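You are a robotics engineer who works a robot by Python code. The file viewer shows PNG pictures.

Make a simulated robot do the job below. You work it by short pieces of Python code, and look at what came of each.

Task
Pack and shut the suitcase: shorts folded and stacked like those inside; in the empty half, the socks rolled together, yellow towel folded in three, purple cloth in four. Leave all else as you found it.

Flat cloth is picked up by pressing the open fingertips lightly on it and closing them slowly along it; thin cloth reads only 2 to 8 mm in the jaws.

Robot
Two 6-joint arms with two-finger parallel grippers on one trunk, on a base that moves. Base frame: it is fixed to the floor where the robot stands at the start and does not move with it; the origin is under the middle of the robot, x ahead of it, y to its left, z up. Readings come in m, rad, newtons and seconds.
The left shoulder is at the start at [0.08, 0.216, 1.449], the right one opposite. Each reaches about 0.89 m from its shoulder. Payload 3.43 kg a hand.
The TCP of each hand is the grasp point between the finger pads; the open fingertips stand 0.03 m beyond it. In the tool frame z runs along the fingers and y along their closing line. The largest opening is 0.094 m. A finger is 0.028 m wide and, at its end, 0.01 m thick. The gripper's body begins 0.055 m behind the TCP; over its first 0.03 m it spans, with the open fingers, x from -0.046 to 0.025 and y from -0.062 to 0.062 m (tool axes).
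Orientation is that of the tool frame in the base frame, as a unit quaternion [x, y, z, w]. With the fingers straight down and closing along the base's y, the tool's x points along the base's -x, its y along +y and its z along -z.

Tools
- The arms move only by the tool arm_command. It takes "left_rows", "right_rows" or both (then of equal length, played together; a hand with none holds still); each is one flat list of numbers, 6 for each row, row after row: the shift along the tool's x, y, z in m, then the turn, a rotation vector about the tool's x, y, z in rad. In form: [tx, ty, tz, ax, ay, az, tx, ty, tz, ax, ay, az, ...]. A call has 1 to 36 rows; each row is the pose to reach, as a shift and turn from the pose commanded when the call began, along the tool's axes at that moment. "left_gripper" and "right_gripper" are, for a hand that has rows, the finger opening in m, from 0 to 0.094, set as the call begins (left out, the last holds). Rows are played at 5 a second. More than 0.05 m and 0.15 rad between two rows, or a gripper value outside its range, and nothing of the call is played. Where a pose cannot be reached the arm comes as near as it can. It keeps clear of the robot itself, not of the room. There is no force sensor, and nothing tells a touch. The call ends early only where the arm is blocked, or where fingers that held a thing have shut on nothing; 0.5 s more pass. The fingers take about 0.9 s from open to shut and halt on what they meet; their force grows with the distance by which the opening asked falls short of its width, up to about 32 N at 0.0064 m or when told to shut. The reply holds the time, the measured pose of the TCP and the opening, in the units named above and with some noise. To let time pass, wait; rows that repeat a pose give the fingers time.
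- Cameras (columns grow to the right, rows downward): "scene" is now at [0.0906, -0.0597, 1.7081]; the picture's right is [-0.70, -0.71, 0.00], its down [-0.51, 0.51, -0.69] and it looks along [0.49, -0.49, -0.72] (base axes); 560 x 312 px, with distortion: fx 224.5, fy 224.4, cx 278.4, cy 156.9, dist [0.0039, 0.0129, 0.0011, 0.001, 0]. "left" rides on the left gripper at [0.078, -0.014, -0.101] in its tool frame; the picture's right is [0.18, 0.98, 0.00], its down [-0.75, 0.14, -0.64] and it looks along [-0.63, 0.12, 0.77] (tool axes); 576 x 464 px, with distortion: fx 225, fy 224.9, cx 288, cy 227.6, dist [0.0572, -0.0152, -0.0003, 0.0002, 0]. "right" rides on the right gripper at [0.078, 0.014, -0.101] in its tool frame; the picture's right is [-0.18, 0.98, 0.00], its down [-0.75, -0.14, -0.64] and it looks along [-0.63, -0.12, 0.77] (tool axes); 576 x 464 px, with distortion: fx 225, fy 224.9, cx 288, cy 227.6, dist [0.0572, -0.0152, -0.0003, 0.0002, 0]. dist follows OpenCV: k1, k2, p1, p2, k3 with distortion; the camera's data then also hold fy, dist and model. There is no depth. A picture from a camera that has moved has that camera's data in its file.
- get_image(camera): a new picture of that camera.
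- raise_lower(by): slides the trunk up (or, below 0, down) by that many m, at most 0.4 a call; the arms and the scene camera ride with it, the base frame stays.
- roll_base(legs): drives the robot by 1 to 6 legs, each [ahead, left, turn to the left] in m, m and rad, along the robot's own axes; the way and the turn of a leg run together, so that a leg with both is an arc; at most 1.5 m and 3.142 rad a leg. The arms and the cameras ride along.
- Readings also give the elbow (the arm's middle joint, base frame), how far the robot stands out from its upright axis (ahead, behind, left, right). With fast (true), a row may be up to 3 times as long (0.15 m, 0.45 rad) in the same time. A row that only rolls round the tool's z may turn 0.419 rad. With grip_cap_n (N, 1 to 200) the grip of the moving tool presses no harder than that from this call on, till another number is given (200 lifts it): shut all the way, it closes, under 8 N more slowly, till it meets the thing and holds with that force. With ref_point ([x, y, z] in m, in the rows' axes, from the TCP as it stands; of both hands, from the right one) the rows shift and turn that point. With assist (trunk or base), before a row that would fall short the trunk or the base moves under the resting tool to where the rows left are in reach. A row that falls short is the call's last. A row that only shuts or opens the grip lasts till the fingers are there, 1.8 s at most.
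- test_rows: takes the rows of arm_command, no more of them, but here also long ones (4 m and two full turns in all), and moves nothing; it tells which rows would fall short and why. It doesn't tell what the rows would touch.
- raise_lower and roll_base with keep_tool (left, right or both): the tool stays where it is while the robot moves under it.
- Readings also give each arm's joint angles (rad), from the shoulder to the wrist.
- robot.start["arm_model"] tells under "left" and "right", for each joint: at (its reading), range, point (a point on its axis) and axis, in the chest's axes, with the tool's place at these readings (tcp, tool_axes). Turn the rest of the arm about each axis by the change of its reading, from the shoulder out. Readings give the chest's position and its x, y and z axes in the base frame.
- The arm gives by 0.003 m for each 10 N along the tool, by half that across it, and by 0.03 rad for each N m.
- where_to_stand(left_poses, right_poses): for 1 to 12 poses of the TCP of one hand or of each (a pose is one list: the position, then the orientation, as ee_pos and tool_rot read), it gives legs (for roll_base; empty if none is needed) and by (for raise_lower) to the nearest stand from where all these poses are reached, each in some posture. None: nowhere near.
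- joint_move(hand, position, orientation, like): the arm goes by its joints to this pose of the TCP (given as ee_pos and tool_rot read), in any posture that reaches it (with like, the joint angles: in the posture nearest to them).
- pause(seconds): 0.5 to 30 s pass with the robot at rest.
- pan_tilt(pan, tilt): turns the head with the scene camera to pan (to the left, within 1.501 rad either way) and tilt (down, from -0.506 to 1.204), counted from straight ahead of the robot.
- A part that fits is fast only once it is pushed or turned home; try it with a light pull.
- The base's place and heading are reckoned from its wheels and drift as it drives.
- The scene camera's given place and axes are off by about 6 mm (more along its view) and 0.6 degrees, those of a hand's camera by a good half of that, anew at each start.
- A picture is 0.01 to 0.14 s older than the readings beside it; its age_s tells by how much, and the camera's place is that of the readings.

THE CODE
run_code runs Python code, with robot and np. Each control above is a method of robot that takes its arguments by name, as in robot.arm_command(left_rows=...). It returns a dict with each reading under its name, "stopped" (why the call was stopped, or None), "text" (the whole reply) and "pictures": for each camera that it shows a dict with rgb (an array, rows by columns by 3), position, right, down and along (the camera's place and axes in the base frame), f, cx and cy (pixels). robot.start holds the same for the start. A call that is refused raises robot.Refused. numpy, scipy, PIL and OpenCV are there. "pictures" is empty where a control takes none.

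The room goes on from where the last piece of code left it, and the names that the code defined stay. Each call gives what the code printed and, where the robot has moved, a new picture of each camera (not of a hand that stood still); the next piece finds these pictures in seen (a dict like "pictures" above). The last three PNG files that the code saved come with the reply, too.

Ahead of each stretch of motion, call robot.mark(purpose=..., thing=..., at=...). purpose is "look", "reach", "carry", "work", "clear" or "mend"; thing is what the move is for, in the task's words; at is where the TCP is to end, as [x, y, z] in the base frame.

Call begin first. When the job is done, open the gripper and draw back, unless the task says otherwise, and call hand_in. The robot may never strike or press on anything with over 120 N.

Request:
begin()

```text
The code runs in /workdir/runs/start0.
clock: 0.0
left_ee_pos: [0.6296, -0.1046, 1.1806]
left_tool_rot: [0.0, 1.0, 0.0, 0.001]
left_grip_width: 0.094
left_joint angles: [-0.527, 1.028, 0.0, 0.953, 0.0, -1.979, 0.529]
left_elbow: [0.365, 0.05, 1.293]
right_ee_pos: [0.3892, -0.5272, 0.9994]
right_tool_rot: [0.0, 1.0, 0.0, -0.001]
right_grip_width: 0.094
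right_joint angles: [0.789, 0.274, 0.0, 1.714, -0.002, -1.99, -0.789]
right_elbow: [0.174, -0.31, 1.11]
trunk travel left (down, up): [-0.78, 0.06]
robot x, y, heading: [0.0005, -0.0008, -0.0]
stands out: [0.68, 0.33, 0.31, 0.59]
chest position: [0.0004, -0.0002, 1.4486]
chest axes: [[1.0, 0.0, -0.0003], [0.0, 1.0, 0.0002], [0.0003, -0.0002, 1.0]]
head pan, tilt: [-0.78, 0.803]
at 0 s; pictures: scene, right, left
```

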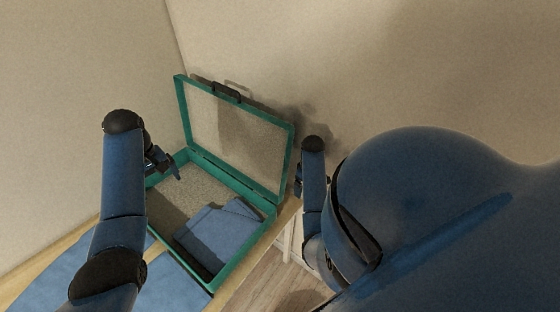

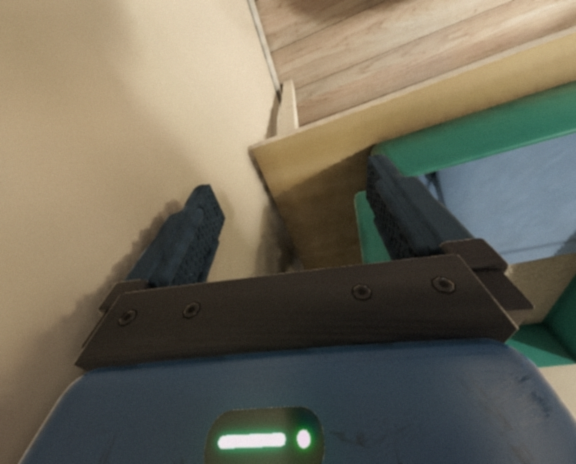

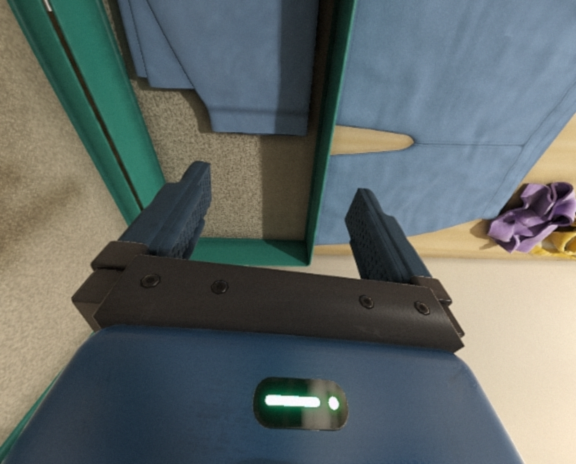

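```python
import cv2, json
from PIL import Image
st=robot.start
for k,v in st.items():
    if k not in('pictures','text'): print(k, v)
for c,p in st['pictures'].items():
    print(c,{k:(v if k!='rgb' else v.shape) for k,v in p.items()})
def save(p,name,s=2.5):
    im=Image.fromarray(p['rgb']); im=im.resize((int(im.width*s),int(im.height*s)),Image.LANCZOS); im.save(name)
save(st['pictures']['scene'],'s0.png')
robot.mark(purpose="look",thing="the shorts, socks, towel and cloth on the table",at=[0.63,-0.105,1.18])
r=robot.pan_tilt(pan=0.35,tilt=0.85)
print(r['text'])
g=robot.get_image(camera='scene')
P1=g['pictures']['scene']
save(P1,'s1.png')
```

```text
stopped None
clock 0.0
left_ee_pos [0.6296, -0.1046, 1.1806]
left_tool_rot [0.0, 1.0, 0.0, 0.001]
left_grip_width 0.094
left_joint angles [-0.527, 1.028, 0.0, 0.953, 0.0, -1.979, 0.529]
left_elbow [0.365, 0.05, 1.293]
right_ee_pos [0.3892, -0.5272, 0.9994]
right_tool_rot [0.0, 1.0, 0.0, -0.001]
right_grip_width 0.094
right_joint angles [0.789, 0.274, 0.0, 1.714, -0.002, -1.99, -0.789]
right_elbow [0.174, -0.31, 1.11]
trunk travel left (down, up) [-0.78, 0.06]
robot x, y, heading [0.0005, -0.0008, -0.0]
stands out [0.68, 0.33, 0.31, 0.59]
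chest position [0.0004, -0.0002, 1.4486]
chest axes [[1.0, 0.0, -0.0003], [0.0, 1.0, 0.0002], [0.0003, -0.0002, 1.0]]
head pan, tilt [-0.78, 0.803]
arm_model {'left': {'at': [-0.52761, 1.028, 0.0, 0.95295, 0.0, -1.9792, 0.52796], 'range': [[-1.8675, 1.8675], [-1.15192, 2.16421], [0.0, 0.0], [0.03491, 2.56563], [-2.86234, 2.86234], [-2.00713, 2.00713], [-3.00197, 3.00197]], 'point': [[0.0796, 0.2159, 0.1021], [0.0796, 0.2158, 0.0002], [0.1601, 0.169, -0.0559], [0.3643, 0.05, -0.1552], [0.4576, -0.0044, -0.1486], [0.6287, -0.1041, -0.0624], [0.6288, -0.1041, -0.1324]], 'axis': [[-0.0003, 0.0002, 1.0], [-0.5034, -0.864, 0.0], [0.0, 0.0, 0.0], [-0.5034, -0.864, 0.0], [-0.7923, 0.4616, -0.3991], [-0.5034, -0.864, 0.0001], [-0.0017, 0.0011, 1.0]], 'slides': [False, False, False, False, False, False, False], 'tcp': [0.629, -0.1043, -0.2674], 'tool_axes': [[-1.0, -0.0004, -0.0017], [-0.0004, 1.0, -0.0011], [0.0017, -0.0011, -1.0]]}, 'right': {'at': [0.78871, 0.27367, 0.0, 1.71444, -0.0014, -1.9895, -0.78976], 'range': [[-1.8675, 1.8675], [-1.15192, 2.16421], [0.0, 0.0], [0.03491, 2.56563], [-2.86234, 2.86234], [-2.00713, 2.00713], [-3.00197, 3.00197]], 'point': [[0.0796, -0.2154, 0.1021], [0.0796, -0.2154, 0.0003], [0.1004, -0.2363, -0.1044], [0.1739, -0.3102, -0.3386], [0.2499, -0.3868, -0.3313], [0.389, -0.5268, -0.2437], [0.3889, -0.5269, -0.3137]], 'axis': [[0.0003, -0.0002, -1.0], [-0.7095, -0.7047, -0.0001], [0.0, 0.0, 0.0], [-0.7095, -0.7047, -0.0001], [0.6441, -0.6485, 0.4056], [-0.7099, -0.7043, 0.0012], [-0.0016, -0.0002, -1.0]], 'slides': [False, False, False, False, False, False, False], 'tcp': [0.3887, -0.5269, -0.4487], 'tool_axes': [[-1.0, -0.0003, 0.0016], [-0.0003, 1.0, -0.0002], [-0.0016, -0.0002, -1.0]]}}
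scene {'position': array([ 0.0906, -0.0597,  1.7081]), 'right': array([-7.033e-01, -7.109e-01,  1.000e-04]), 'down': array([-0.5117,  0.5062, -0.6943]), 'along': array([ 0.4935, -0.4883, -0.7197]), 'f': 224.5, 'cx': 278.4, 'cy': 156.9, 'fy': 224.4, 'dist': array([0.0039, 0.0129, 0.0011, 0.001 , 0.    ]), 'model': 'radial', 'age_s': 0.033, 'rgb': (312, 560, 3)}
right {'position': array([ 0.3117, -0.5132,  1.1011]), 'right': array([1.84e-01, 9.83e-01, 4.00e-04]), 'down': array([ 0.7552, -0.1416,  0.64  ]), 'along': array([ 0.6292, -0.1175, -0.7683]), 'f': 225.0, 'cx': 288.0, 'cy': 227.6, 'fy': 224.9, 'dist': array([ 0.0572, -0.0152, -0.0003,  0.0002,  0.    ]), 'model': 'radial', 'age_s': 0.023, 'rgb': (464, 576, 3)}
left {'position': array([ 0.5525, -0.1196,  1.2802]), 'right': array([-1.844e-01,  9.828e-01, -4.000e-04]), 'down': array([0.753 , 0.1415, 0.6426]), 'along': array([ 0.6317,  0.1182, -0.7661]), 'f': 225.0, 'cx': 288.0, 'cy': 227.6, 'fy': 224.9, 'dist': array([ 0.0572, -0.0152, -0.0003,  0.0002,  0.    ]), 'model': 'radial', 'age_s': 0.021, 'rgb': (464, 576, 3)}
clock: 1.8
left_ee_pos: [0.6296, -0.1046, 1.1806]
left_tool_rot: [0.0, 1.0, 0.0, 0.001]
left_grip_width: 0.094
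left_joint angles: [-0.527, 1.028, 0.0, 0.953, 0.0, -1.979, 0.527]
left_elbow: [0.365, 0.05, 1.293]
right_ee_pos: [0.3892, -0.5272, 0.9994]
right_tool_rot: [0.0, 1.0, 0.0, -0.001]
right_grip_width: 0.094
right_joint angles: [0.789, 0.274, 0.0, 1.714, -0.002, -1.99, -0.789]
right_elbow: [0.174, -0.31, 1.11]
trunk travel left (down, up): [-0.78, 0.06]
robot x, y, heading: [0.0005, -0.0008, -0.0]
stands out: [0.68, 0.33, 0.31, 0.59]
chest position: [0.0004, -0.0002, 1.4486]
chest axes: [[1.0, 0.0, -0.0002], [0.0, 1.0, 0.0001], [0.0002, -0.0001, 1.0]]
head pan, tilt: [0.351, 0.85]
at 2 s; pictures: scene, s0.png, s1.png
```

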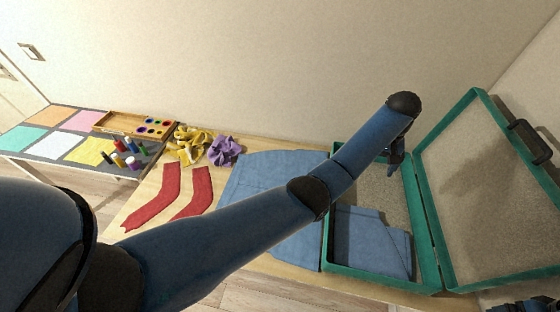

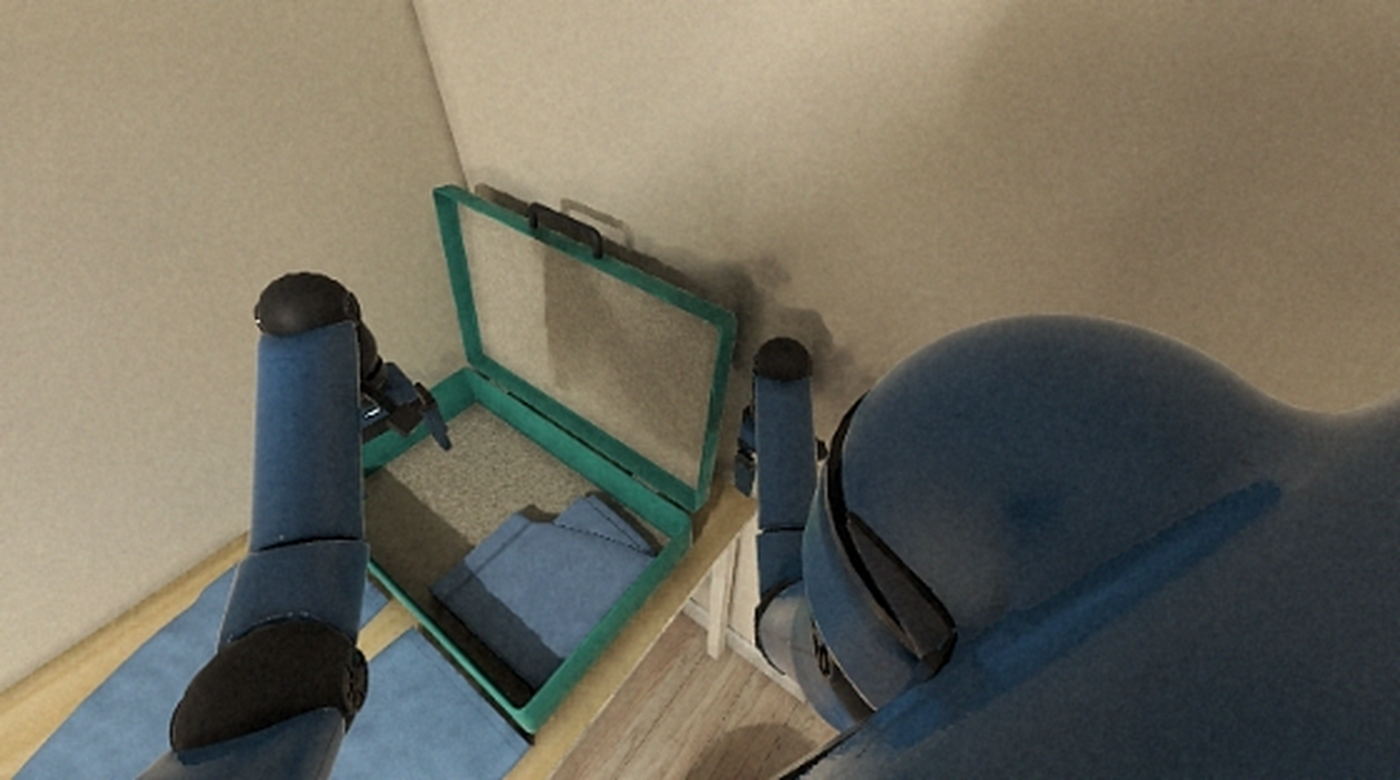

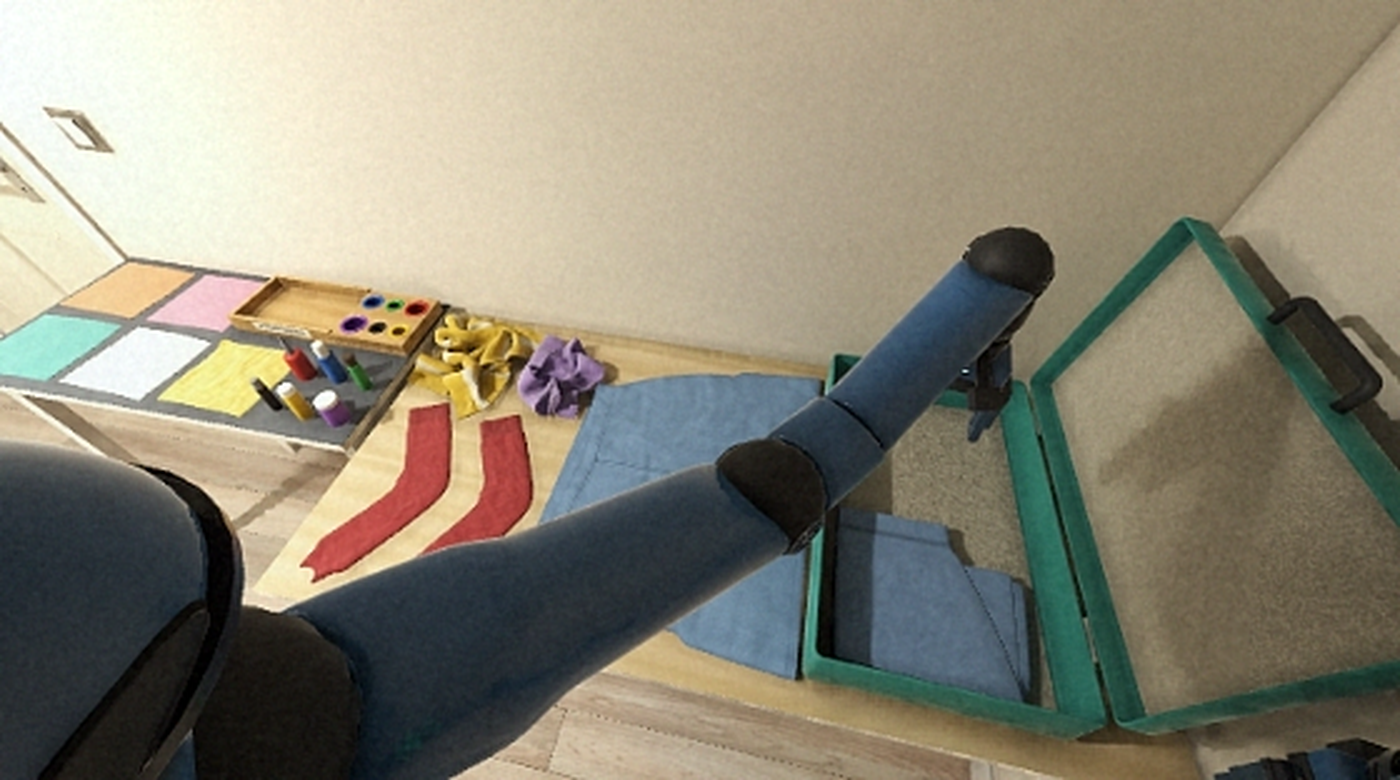

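```python
def K(p): return np.array([[p['f'],0,p['cx']],[0,p.get('fy',p['f']),p['cy']],[0,0,1.]])
def Rc(p): return np.stack([p['right'],p['down'],p['along']],1)
def ray(p,u,v):
    x=cv2.undistortPoints(np.array([[[u,v]]],float),K(p),np.array(p['dist']))[0,0]
    d=Rc(p)@np.array([x[0],x[1],1.]); return d/np.linalg.norm(d)
def onz(p,u,v,z):
    d=ray(p,u,v); o=np.array(p['position']); return o+d*(z-o[2])/d[2]
def proj(p,X):
    X=np.atleast_2d(np.array(X,float)); c=(X-p['position'])@Rc(p)
    uv,_=cv2.projectPoints(c,np.zeros(3),np.zeros(3),K(p),np.array(p['dist'])); return uv[:,0]
def tri(*obs):
    A=np.zeros((3,3));b=np.zeros(3)
    for p,u,v in obs:
        d=ray(p,u,v);M=np.eye(3)-np.outer(d,d);A+=M;b+=M@p['position']
    X=np.linalg.solve(A,b)
    return X,[np.round(proj(p,X)[0]-[u,v],1) for p,u,v in obs]
def crop(p,box,name,s=5,grid=20):
    x0,y0,x1,y1=box
    im=cv2.resize(np.ascontiguousarray(p['rgb'][y0:y1,x0:x1]),None,fx=s,fy=s,interpolation=cv2.INTER_CUBIC)
    for x in range((x0//grid+1)*grid,x1,grid):
        X=int((x-x0+.5)*s); cv2.line(im,(X,0),(X,8),(255,0,0),1); cv2.putText(im,str(x),(X-12,22),0,0.4,(255,0,0),1)
    for y in range((y0//grid+1)*grid,y1,grid):
        Y=int((y-y0+.5)*s); cv2.line(im,(0,Y),(8,Y),(255,0,0),1); cv2.putText(im,str(y),(10,Y+4),0,0.4,(255,0,0),1)
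    Image.fromarray(im).save(name)
np.set_printoptions(precision=4,suppress=True,linewidth=160)
S0=st['pictures']['scene'];L0=st['pictures']['left'];R0=st['pictures']['right']
save(L0,'a.png',2.5);save(R0,'b.png',2.5)
crop(P1,(280,80,560,312),'c.png',5)
print({k:v for k,v in P1.items() if k!='rgb'})
```

```text
{'position': array([0.1074, 0.028 , 1.7042]), 'right': array([ 0.3444, -0.9388, -0.0002]), 'down': array([-0.7059, -0.2588, -0.6594]), 'along': array([ 0.619 ,  0.2272, -0.7518]), 'f': 224.5, 'cx': 278.4, 'cy': 156.9, 'fy': 224.4, 'dist': array([0.0039, 0.0129, 0.0011, 0.001 , 0.    ]), 'model': 'radial', 'age_s': 0.046}
at 2 s; pictures: a.png, b.png, c.png
```

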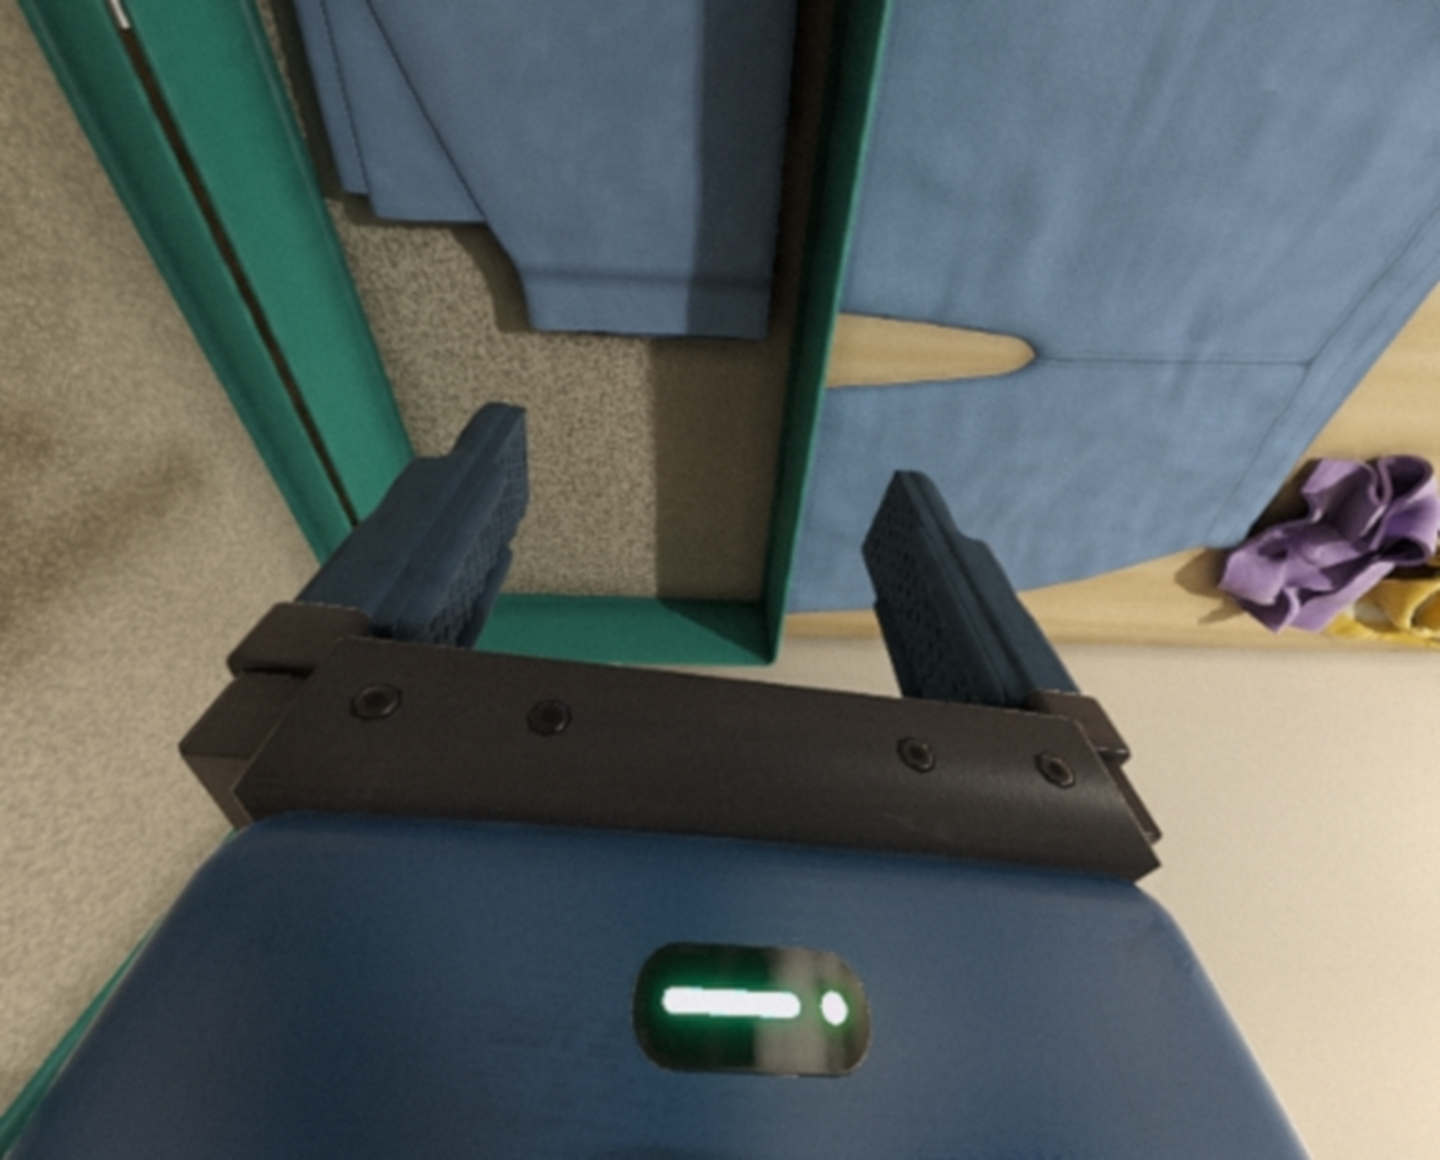

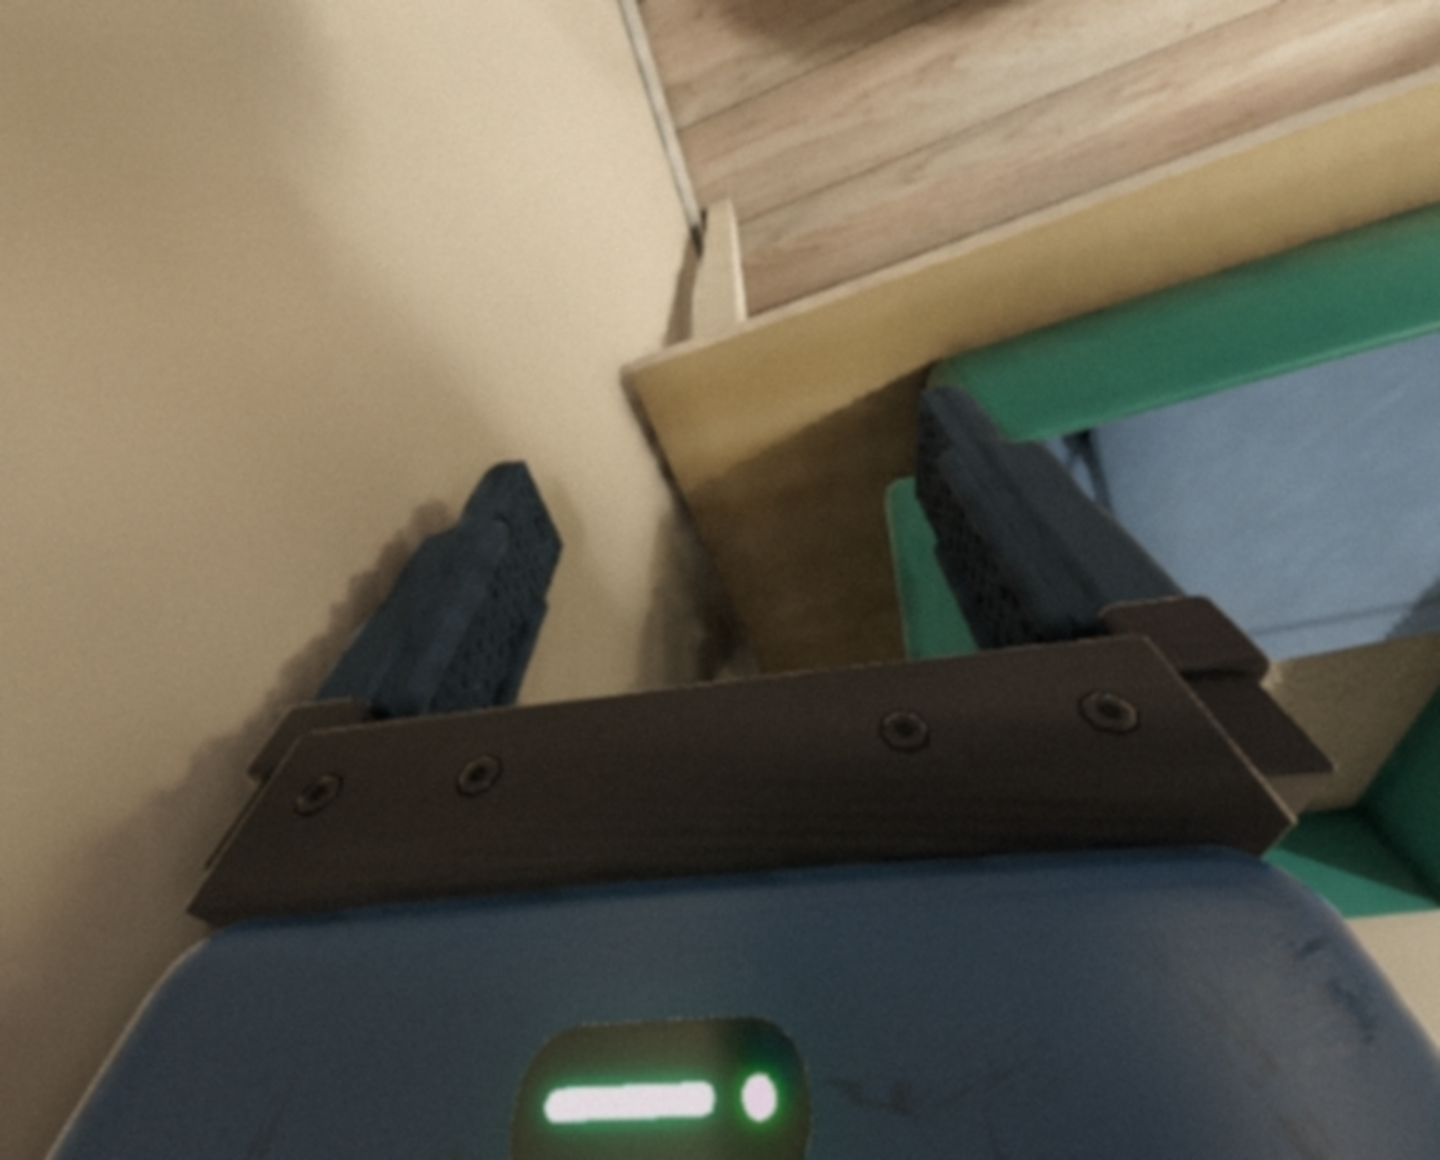

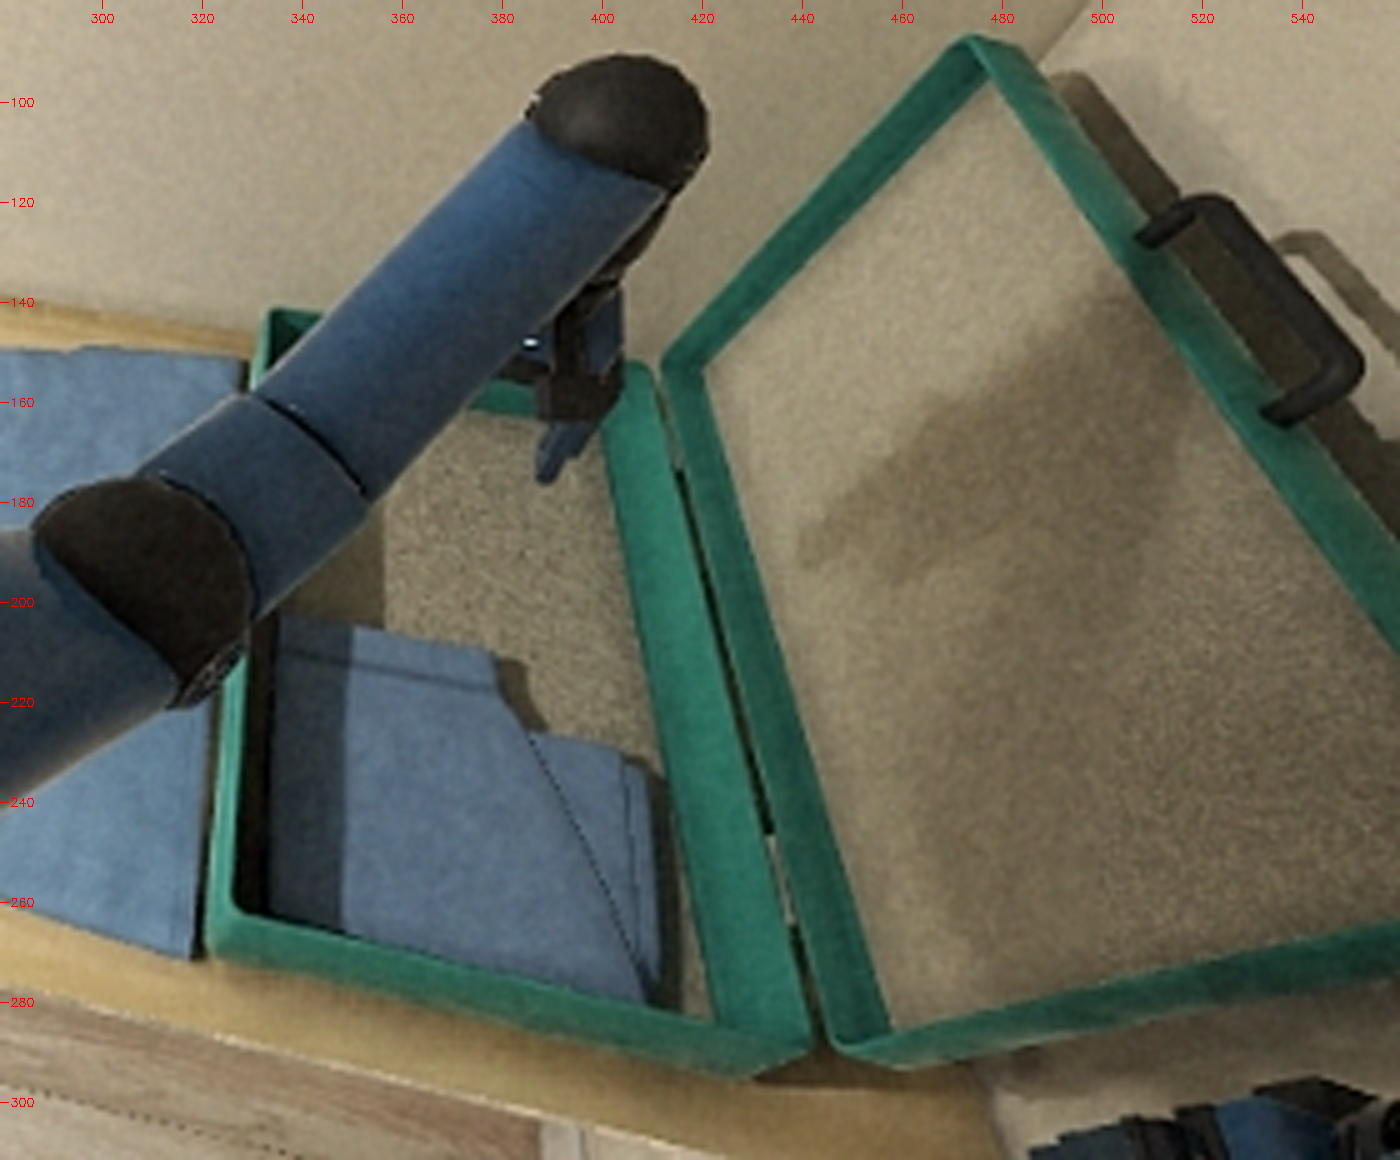

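```python
print('stack corner',tri((L0,212,132),(P1,378.5,210),(S0,208,204.8)))
print('stack corner2',tri((L0,149.5,86.5),(P1,403.5,229.5),(S0,233,197)))
print('case far left top',tri((L0,310,264.6),(P1,333.2,141.6)))
print('table corner',tri((R0,251,149),(S0,302,202)))
print('waist far',tri((L0,498,214),(P1,238.6,154.2)))
print('waist mid seam',tri((L0,523,145.5),(P1,238.6,184.5)))
print('case near right bottom',tri((R0,374,144),(P1,428,295)))
print('lid top far',tri((S0,174,75),(P1,474,87)))
print('lid bottom near',tri((S0,278,205),(P1,446,289)))
def ortho(p,z,xr,yr,res=0.001,name=None,grid=0.05,ret=False):
    xs=np.arange(xr[1],xr[0],-res); ys=np.arange(yr[1],yr[0],-res)
    X,Y=np.meshgrid(xs,ys,indexing='ij')
    Pw=np.stack([X.ravel(),Y.ravel(),np.full(X.size,z)],1)
    c=(Pw-p['position'])@Rc(p); zc=np.maximum(c[:,2],1e-6)
    x=c[:,0]/zc;y=c[:,1]/zc;r2=x*x+y*y;k1,k2,p1,p2,k3=p['dist']
    f=1+k1*r2+k2*r2*r2
    xd=x*f+2*p1*x*y+p2*(r2+2*x*x); yd=y*f+p1*(r2+2*y*y)+2*p2*x*y
    u=p['f']*xd+p['cx'];v=p['fy']*yd+p['cy']
    bad=(c[:,2]<=0)|(r2>3.2);u[bad]=-9;v[bad]=-9
    im=cv2.remap(p['rgb'],u.reshape(X.shape).astype(np.float32),v.reshape(X.shape).astype(np.float32),cv2.INTER_CUBIC)
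    if ret: return im
    im=im.copy()
    if grid:
        ov=im.copy()
        for gx in np.arange(np.ceil(xr[0]/grid)*grid,xr[1],grid):
            r_=int(round((xr[1]-gx)/res)); cv2.line(ov,(0,r_),(im.shape[1],r_),(255,255,255),1)
        for gy in np.arange(np.ceil(yr[0]/grid)*grid,yr[1],grid):
            c_=int(round((yr[1]-gy)/res)); cv2.line(ov,(c_,0),(c_,im.shape[0]),(255,255,255),1)
        im=cv2.addWeighted(im,0.72,ov,0.28,0)
        for gx in np.arange(np.ceil(xr[0]/grid)*grid,xr[1],grid):
            r_=int(round((xr[1]-gx)/res)); cv2.putText(im,'%.2f'%gx,(2,r_+4),0,0.42,(255,0,0),1)
        for gy in np.arange(np.ceil(yr[0]/grid)*grid,yr[1],grid):
            c_=int(round((yr[1]-gy)/res)); cv2.putText(im,'%.2f'%gy,(c_-16,12),0,0.42,(255,0,0),1)
    if name: Image.fromarray(im).save(name)
    return im
```

```text
stack corner (array([ 0.7305, -0.234 ,  0.784 ]), [array([ 6.9, -0.2]), array([ 1.9, -1.1]), array([ 1.7, -0.3])])
stack corner2 (array([ 0.6634, -0.3322,  0.809 ]), [array([ 7.4, -1.6]), array([ 2.9, -2.3]), array([1.2, 0.7])])
case far left top (array([1.0647, 0.0474, 0.8124]), [array([ 0.5, -2.1]), array([ 0.4, -1.1])])
table corner (array([ 0.4615, -0.6097,  0.6829]), [array([1.2, 3.8]), array([1. , 0.9])])
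waist far (array([0.8312, 0.5354, 0.7519]), [array([0.1, 0.4]), array([0. , 0.2])])
waist mid seam (array([0.651 , 0.4453, 0.746 ]), [array([-0.1, -0.6]), array([-0. , -0.3])])
case near right bottom (array([ 0.4471, -0.4138,  0.7734]), [array([ 0.1, -1.7]), array([ 0.1, -0.7])])
lid top far (array([ 1.0254, -0.3772,  1.2673]), [array([0.5, 1.8]), array([ 1.6, -2. ])])
lid bottom near (array([ 0.4416, -0.408 ,  0.9024]), [array([0.6, 1.4]), array([ 0.9, -1.7])])
at 2 s; pictures: none, as the robot has not moved
```

```python
ortho(P1,0.75,(0.25,1.15),(-0.65,1.15),res=0.0012,name='a.png')
ortho(L0,0.75,(0.25,1.15),(-0.65,1.15),res=0.0012,name='b.png')
ortho(S0,0.75,(0.25,1.15),(-0.65,1.15),res=0.0012,name='c.png');
```

```text
at 2 s; pictures: a.png, b.png, c.png
```

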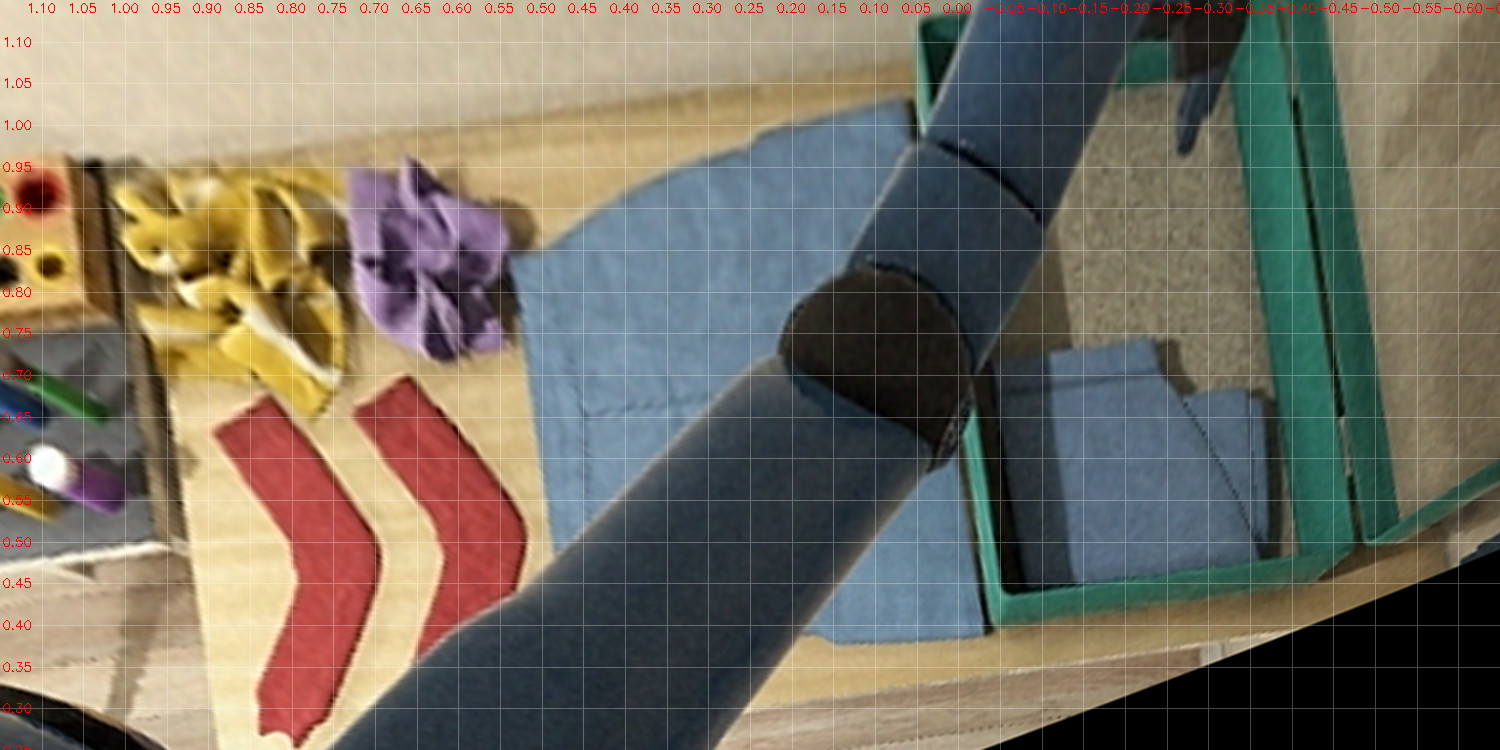

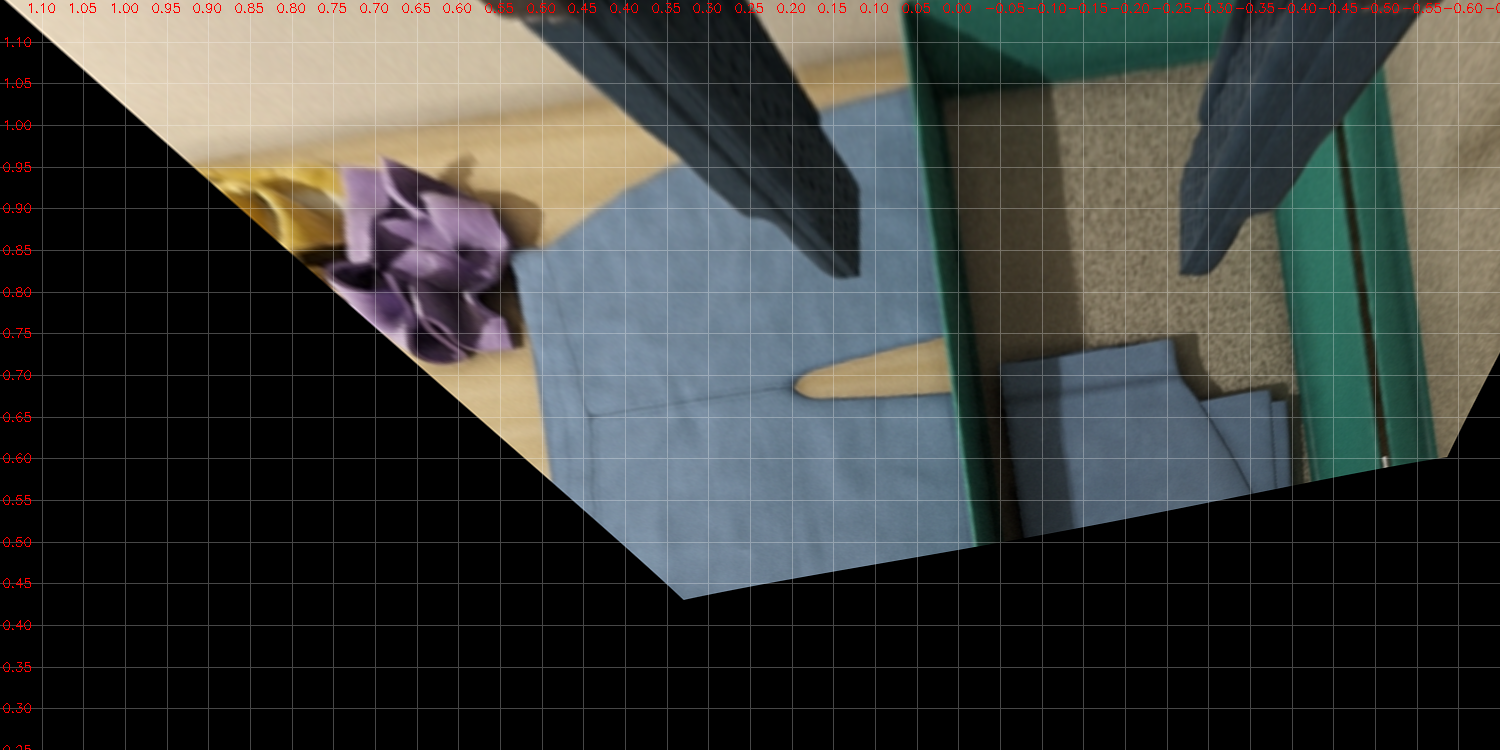

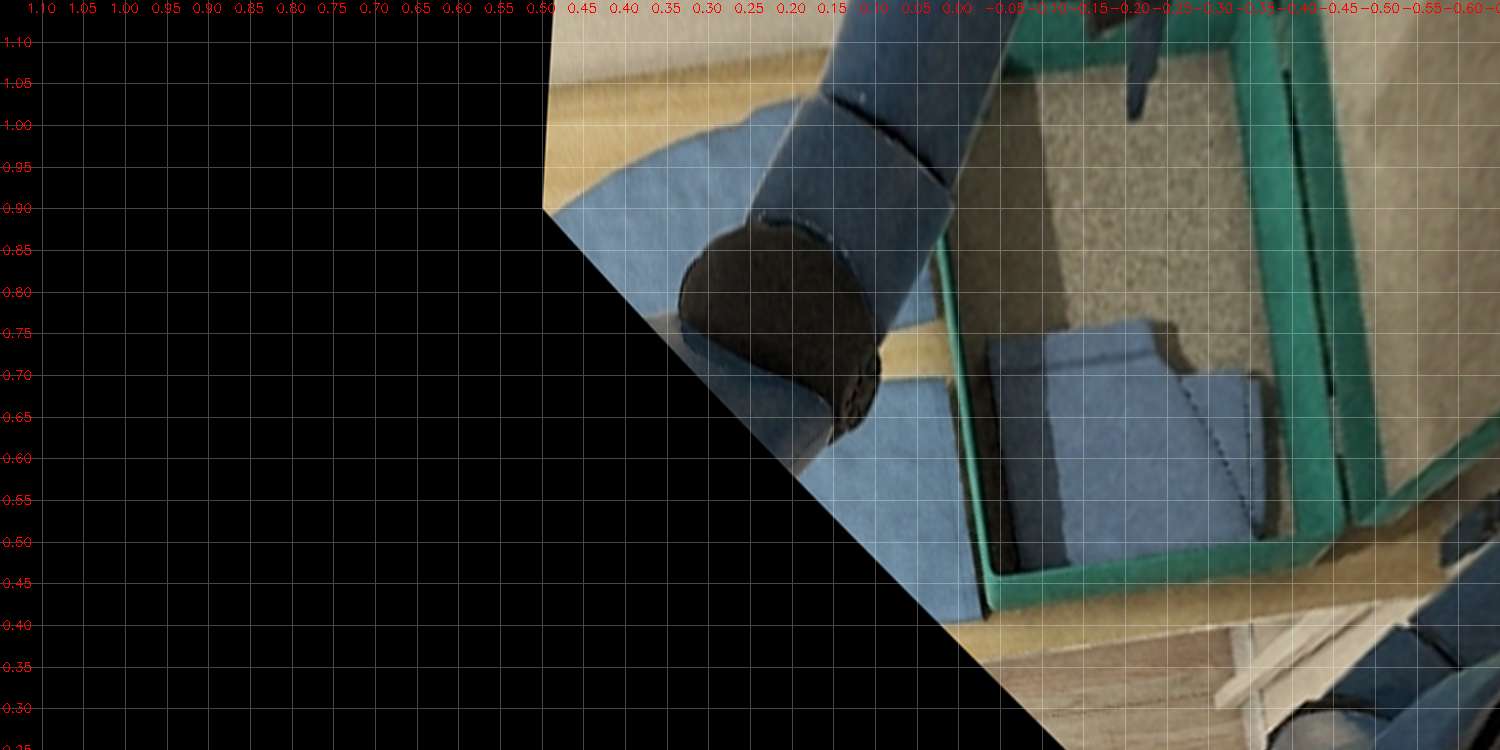

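```python
from scipy.spatial.transform import Rotation as Rot, Slerp
from scipy.optimize import least_squares
AM=st['arm_model']
def fk(hand,q):
    m=AM[hand]; R=np.eye(3);t=np.zeros(3);pts=[]
    for i in range(7):
        p=np.array(m['point'][i]);a=np.array(m['axis'][i])
        pts.append(R@p+t)
        if np.linalg.norm(a)<.5: continue
        Ri=Rot.from_rotvec(a/np.linalg.norm(a)*(q[i]-m['at'][i])).as_matrix()
        t=t+R@(p-Ri@p);R=R@Ri
    return R@np.array(m['tcp'])+t,R@np.array(m['tool_axes']).T,np.array(pts)
for h in('left','right'):
    p,R,pts=fk(h,np.zeros(7));print(h,p,'\n',R,'\n',pts)
    m=AM[h]
    for i in range(7):
        q=np.zeros(7);q[i]=0.01;p2,R2,_=fk(h,q);print(i,Rot.from_matrix(R2@R.T).as_rotvec()*100)
# table edges
a=onz(P1,*(np.array([1150,745])/2.5),0.75)
for pp,pts in((P1,[(612/2.5,668/2.5),(880/2.5,735/2.5)]),(P1,[(620/2.5,333/2.5),(825/2.5,362/2.5)]),(S0,[(505/2.5,779/2.5),(755/2.5,512/2.5)])):
    A,B=[onz(pp,u,v,0.75) for u,v in pts];print(A,B,np.arctan2(B[0]-A[0],-(B[1]-A[1])))
print([m for m in dir(robot) if not m.startswith('_')])
print(robot.where_to_stand(right_poses=[[0.97,0.1,0.78,0,1,0,0],[0.45,0.05,0.78,0,1,0,0]],left_poses=[[0.83,0.48,0.78,0,1,0,0],[0.48,0.45,0.78,0,1,0,0]])['text'])
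```

```text
left [ 0.0797  0.2157 -0.8848] 
 [[-1.     -0.0001  0.0002]
 [-0.0001  1.     -0.0001]
 [-0.0002 -0.0001 -1.    ]] 
 [[ 0.0796  0.2159  0.1021]
 [ 0.0796  0.2158  0.0002]
 [ 0.0797  0.2159 -0.1085]
 [ 0.1167  0.2158 -0.3622]
 [ 0.0797  0.2157 -0.4639]
 [ 0.0798  0.2157 -0.6798]
 [ 0.0797  0.2157 -0.7498]]
0 [-0.0003  0.0002  1.    ]
1 [ 0.0001 -1.      0.0002]
2 [ 0.  0. -0.]
3 [ 0.0001 -1.      0.0002]
4 [-0.0003  0.0002  1.    ]
5 [ 0.0001 -1.      0.0001]
6 [-0.0002  0.0001  1.    ]
right [ 0.0799 -0.2156 -0.8847] 
 [[-1.      0.0002  0.0004]
 [ 0.0002  1.     -0.0002]
 [-0.0004 -0.0002 -1.    ]] 
 [[ 0.0796 -0.2154  0.1021]
 [ 0.0796 -0.2154  0.0003]
 [ 0.0797 -0.2154 -0.1085]
 [ 0.1167 -0.2154 -0.3621]
 [ 0.0797 -0.2155 -0.4637]
 [ 0.0797 -0.2155 -0.6797]
 [ 0.0798 -0.2156 -0.7497]]
0 [ 0.0003 -0.0002 -1.    ]
1 [-0.0001 -1.      0.0002]
2 [-0. -0. -0.]
3 [-0.0001 -1.      0.0002]
4 [ 0.0003 -0.0001 -1.    ]
5 [-0.0001 -1.      0.0002]
6 [ 0.0004 -0.0002 -1.    ]
[0.3042 0.2418 0.75  ] [ 0.3584 -0.1667  0.75  ] 0.1319643569756289
[1.0124 0.5621 0.75  ] [1.0881 0.0621 0.75  ] 0.15021743230246204
[0.3967 0.0192 0.75  ] [ 0.4335 -0.5621  0.75  ] 0.06321164142648011
['Refused', 'start']
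legs: None
by: None
at 2 s; pictures: scene
```

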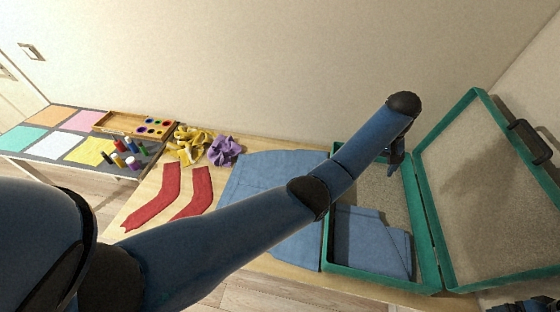

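```python
TH=0.135
RT=Rot.from_euler('z',TH).as_matrix()
def T2B(p): return RT@np.array(p,float)
def B2T(p): return RT.T@np.array(p,float)
def camT(p):
    q=dict(p)
    for k in('position','right','down','along'): q[k]=RT.T@np.array(p[k])
    return q
DOWN=np.diag([-1.,1.,-1.])
def Rz(a): return Rot.from_euler('z',a,degrees=True).as_matrix()
def ori(yaw=0,tilt=0,tdir=None):
    """table frame. yaw (deg): turn about vertical (0: closing along v, camera on robot side).
    tilt (deg): fingers lean so that they point toward azimuth tdir (default: yaw)"""
    if tdir is None: tdir=yaw
    d=np.array([np.cos(np.radians(tdir)),np.sin(np.radians(tdir)),0])
    ax=np.cross([0,0,-1.],d)
    return Rot.from_rotvec(ax*np.radians(tilt)).as_matrix()@Rz(yaw)@DOWN
STATE={}
CMD={}
def upd(r,sync=()):
    for k,v in r.items():
        if k not in('pictures','text'): STATE[k]=v
    for h in sync: CMD[h]=meas(h)
def meas(h): return B2T(STATE[h+'_ee_pos']),RT.T@Rot.from_quat(STATE[h+'_tool_rot']).as_matrix()
upd(r,('left','right'))
def chest():
    return B2T(STATE['chest position']),RT.T@np.array(STATE['chest axes']).T
JI=[0,1,3,4,5,6]
def ik(h,p,R,q0=None,ch=None):
    cp,cR=ch if ch is not None else chest()
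    pc=cR.T@(np.array(p)-cp);Rcc=cR.T@R
    rg=np.array(AM[h]['range'])[JI]
    q0=np.array(STATE[h+'_joint angles'] if q0 is None else q0,float)
    def f(x):
        q=np.zeros(7);q[JI]=x;pp,RR,_=fk(h,q)
        return np.r_[pp-pc,0.3*Rot.from_matrix(RR@Rcc.T).as_rotvec()]
    s=least_squares(f,np.clip(q0[JI],rg[:,0]+1e-3,rg[:,1]-1e-3),bounds=(rg[:,0],rg[:,1]),xtol=1e-5,ftol=1e-6,max_nfev=40)
    q=np.zeros(7);q[JI]=s.x
    pts=fk(h,q)[2]@cR.T+cp
    return q,np.linalg.norm(s.fun),pts
def stand(u,v,z,yaw=0): return np.array([u,v,z]),Rz(yaw)
from scipy.interpolate import PchipInterpolator
def dense(start,wps,n=200):
    P=np.array([start[0]]+[w[0] for w in wps],float);Rs=Rot.from_matrix(np.array([start[1]]+[w[1] for w in wps]))
    return P,Rs
def plan(paths,step=0.04,rstep=0.12,ease=True,nmin=1):
    """paths: hand -> list of (pos,R) waypoints (same count for both). returns hand -> list of poses"""
    hs=list(paths);m=len(paths[hs[0]])
    D={h:dense(CMD[h],paths[h]) for h in hs}
    seg=np.zeros(m)
    for h in hs:
        P,Rs=D[h]
        seg=np.maximum(seg,np.maximum(np.linalg.norm(np.diff(P,axis=0),axis=1)/step,(Rs[1:]*Rs[:-1].inv()).magnitude()/rstep))
    seg=np.maximum(seg,1e-3);t=np.r_[0,np.cumsum(seg)]
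    tt=np.linspace(0,t[-1],400);cost=np.zeros(399);F={}
    for h in hs:
        P,Rs=D[h];F[h]=(PchipInterpolator(t,P),Slerp(t,Rs))
        pp=F[h][0](tt);rr=F[h][1](np.clip(tt,0,t[-1]))
        cost=np.maximum(cost,np.maximum(np.linalg.norm(np.diff(pp,axis=0),axis=1)/step,(rr[1:]*rr[:-1].inv()).magnitude()/rstep))
    c=np.r_[0,np.cumsum(cost+1e-9)]
    n=max(nmin,int(np.ceil(c[-1]+(1.2 if ease else 0))))
    w=np.ones(n)
    if ease and n>=3: w[0]=0.55;w[-1]=0.35;w[-2]=min(w[-2],0.85)
    s=np.cumsum(w)/w.sum()*c[-1];ts=np.clip(np.interp(s,c,tt),0,t[-1])
    return {h:[(F[h][0](x),F[h][1](x).as_matrix()) for x in ts] for h in hs}
def rows(h,poses,base=None):
    p0,R0=base or CMD[h];out=[]
    for p,R in poses: out+=list(R0.T@(np.array(p)-p0))+list(Rot.from_matrix(R0.T@R).as_rotvec())
    return [float(x) for x in out]
def check(pl,ch=None,q0=None,verbose=True):
    ok=True;qs={}
    for h,ps in pl.items():
        q=None if q0 is None else q0[h];worst=0;jump=0;zmin=9;qp=np.array(STATE[h+'_joint angles']) if q is None else q;Q=[]
        for p,R in ps:
            q,e,pts=ik(h,p,R,q,ch);worst=max(worst,e);jump=max(jump,np.abs(q-qp).max());qp=q;zmin=min(zmin,pts[3][2]);Q.append(q)
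        Q=np.array(Q);qs[h]=q
        if verbose: print(h,'n',len(ps),'ikerr %.4f jump %.2f elbow zmin %.3f'%(worst,jump,zmin),'q end',q[JI].round(2),'min',Q.min(0)[JI].round(2),'max',Q.max(0)[JI].round(2),'elbow',pts[3].round(2))
        ok&=worst<0.002
    return ok
def test(pl):
    kw={h+'_rows':rows(h,ps[:36]) for h,ps in pl.items()}
    t=robot.test_rows(**kw)['text'];print(t);return t
PIC={}
def play(pl,lg=None,rg=None,quiet=False,**kw):
    n=len(next(iter(pl.values())));i=0
    while i<n:
        m=n-i if n-i<=36 else min(36,(n-i+1)//2 if n-i<=72 else 36)
        a={h+'_rows':rows(h,ps[i:i+m]) for h,ps in pl.items()}
        if i==0:
            if lg is not None:a['left_gripper']=lg
            if rg is not None:a['right_gripper']=rg
        r=robot.arm_command(**a,**kw);upd(r)
        for h,ps in pl.items(): CMD[h]=(np.array(ps[i+m-1][0],float),ps[i+m-1][1])
        if r['stopped']:
            print('STOPPED',r['stopped']);print(r['text']);upd(r,tuple(pl));raise RuntimeError('stopped')
        i+=m
    if not quiet: rep(list(pl))
    return r
def rep(hs=('left','right')):
    for h in hs:
        p,R=meas(h);print('t%.1f'%STATE['clock'],h,'at',p.round(4),'err mm',((p-CMD[h][0])*1000).round(1),'rot err',(Rot.from_matrix(R@CMD[h][1].T).as_rotvec()).round(3),'grip',STATE[h+'_grip_width'])
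def mark(purpose,thing,p): robot.mark(purpose=purpose,thing=thing,at=[float(x) for x in T2B(p)])
def shot(c): return camT(robot.get_image(camera=c)['pictures'][c])
S0t,L0t,R0t,P1t=[camT(p) for p in(S0,L0,R0,P1)]
ortho(P1t,0.75,(0.25,1.15),(-0.7,1.0),res=0.0012,name='a.png')
print(CMD)
pl=plan({'left':[((0.60,0.12,1.19),ori(0)),((0.45,0.42,1.18),ori(10))],'right':[((0.27,-0.45,1.04),ori(-8)),((0.40,-0.25,1.16),ori(-10))]})
check(pl);test(pl)
```

```text
{'left': (array([ 0.6098, -0.1884,  1.1806]), array([[-0.9909,  0.1346,  0.002 ],
       [ 0.1346,  0.9909, -0.0003],
       [-0.002 ,  0.    , -1.    ]])), 'right': (array([ 0.3147, -0.5748,  0.9994]), array([[-0.9909,  0.1346, -0.002 ],
       [ 0.1346,  0.9909,  0.0003],
       [ 0.002 ,  0.    , -1.    ]]))}
left n 18 ikerr 0.1289 jump 0.10 elbow zmin 1.102 q end [ 0.7   0.21  2.1  -0.   -2.01 -0.39] min [-0.5   0.21  1.02 -0.   -2.01 -0.39] max [ 0.7   0.99  2.1  -0.   -2.01  0.51] elbow [0.2  0.26 1.1 ]
right n 18 ikerr 0.1231 jump 0.10 elbow zmin 1.085 q end [-0.06  0.01  2.3   0.   -2.01  0.1 ] min [-0.06 -0.19  1.75 -0.   -2.01 -0.8 ] max [ 0.8   0.25  2.39  0.   -2.    0.1 ] elbow [ 0.09 -0.23  1.09]
left hand would fall short: row 1, 2, 3, 4, 5, 6, 7, 8, 9, 10, 11, 12, 13, 14, 15, 16, 17, 18 (row 1: joint 5 at its end (1 is at the shoulder); short by 0.008 m and 0.0 rad; no clear posture reaches the last pose from here; it does with the base -0.318 m ahead and 0.318 to the left; with assist the robot looks for a place from which the rows are in reach)
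right hand would fall short: row 2, 3, 4, 5, 6, 7, 8, 9, 10, 11, 12, 13, 14, 15, 16, 17, 18 (row 2: joint 5 at its end (1 is at the shoulder); short by 0.007 m and 0.0 rad; no clear posture reaches the last pose from here; with assist the robot looks for a place from which the rows are in reach)
at 2 s; pictures: scene, a.png
```

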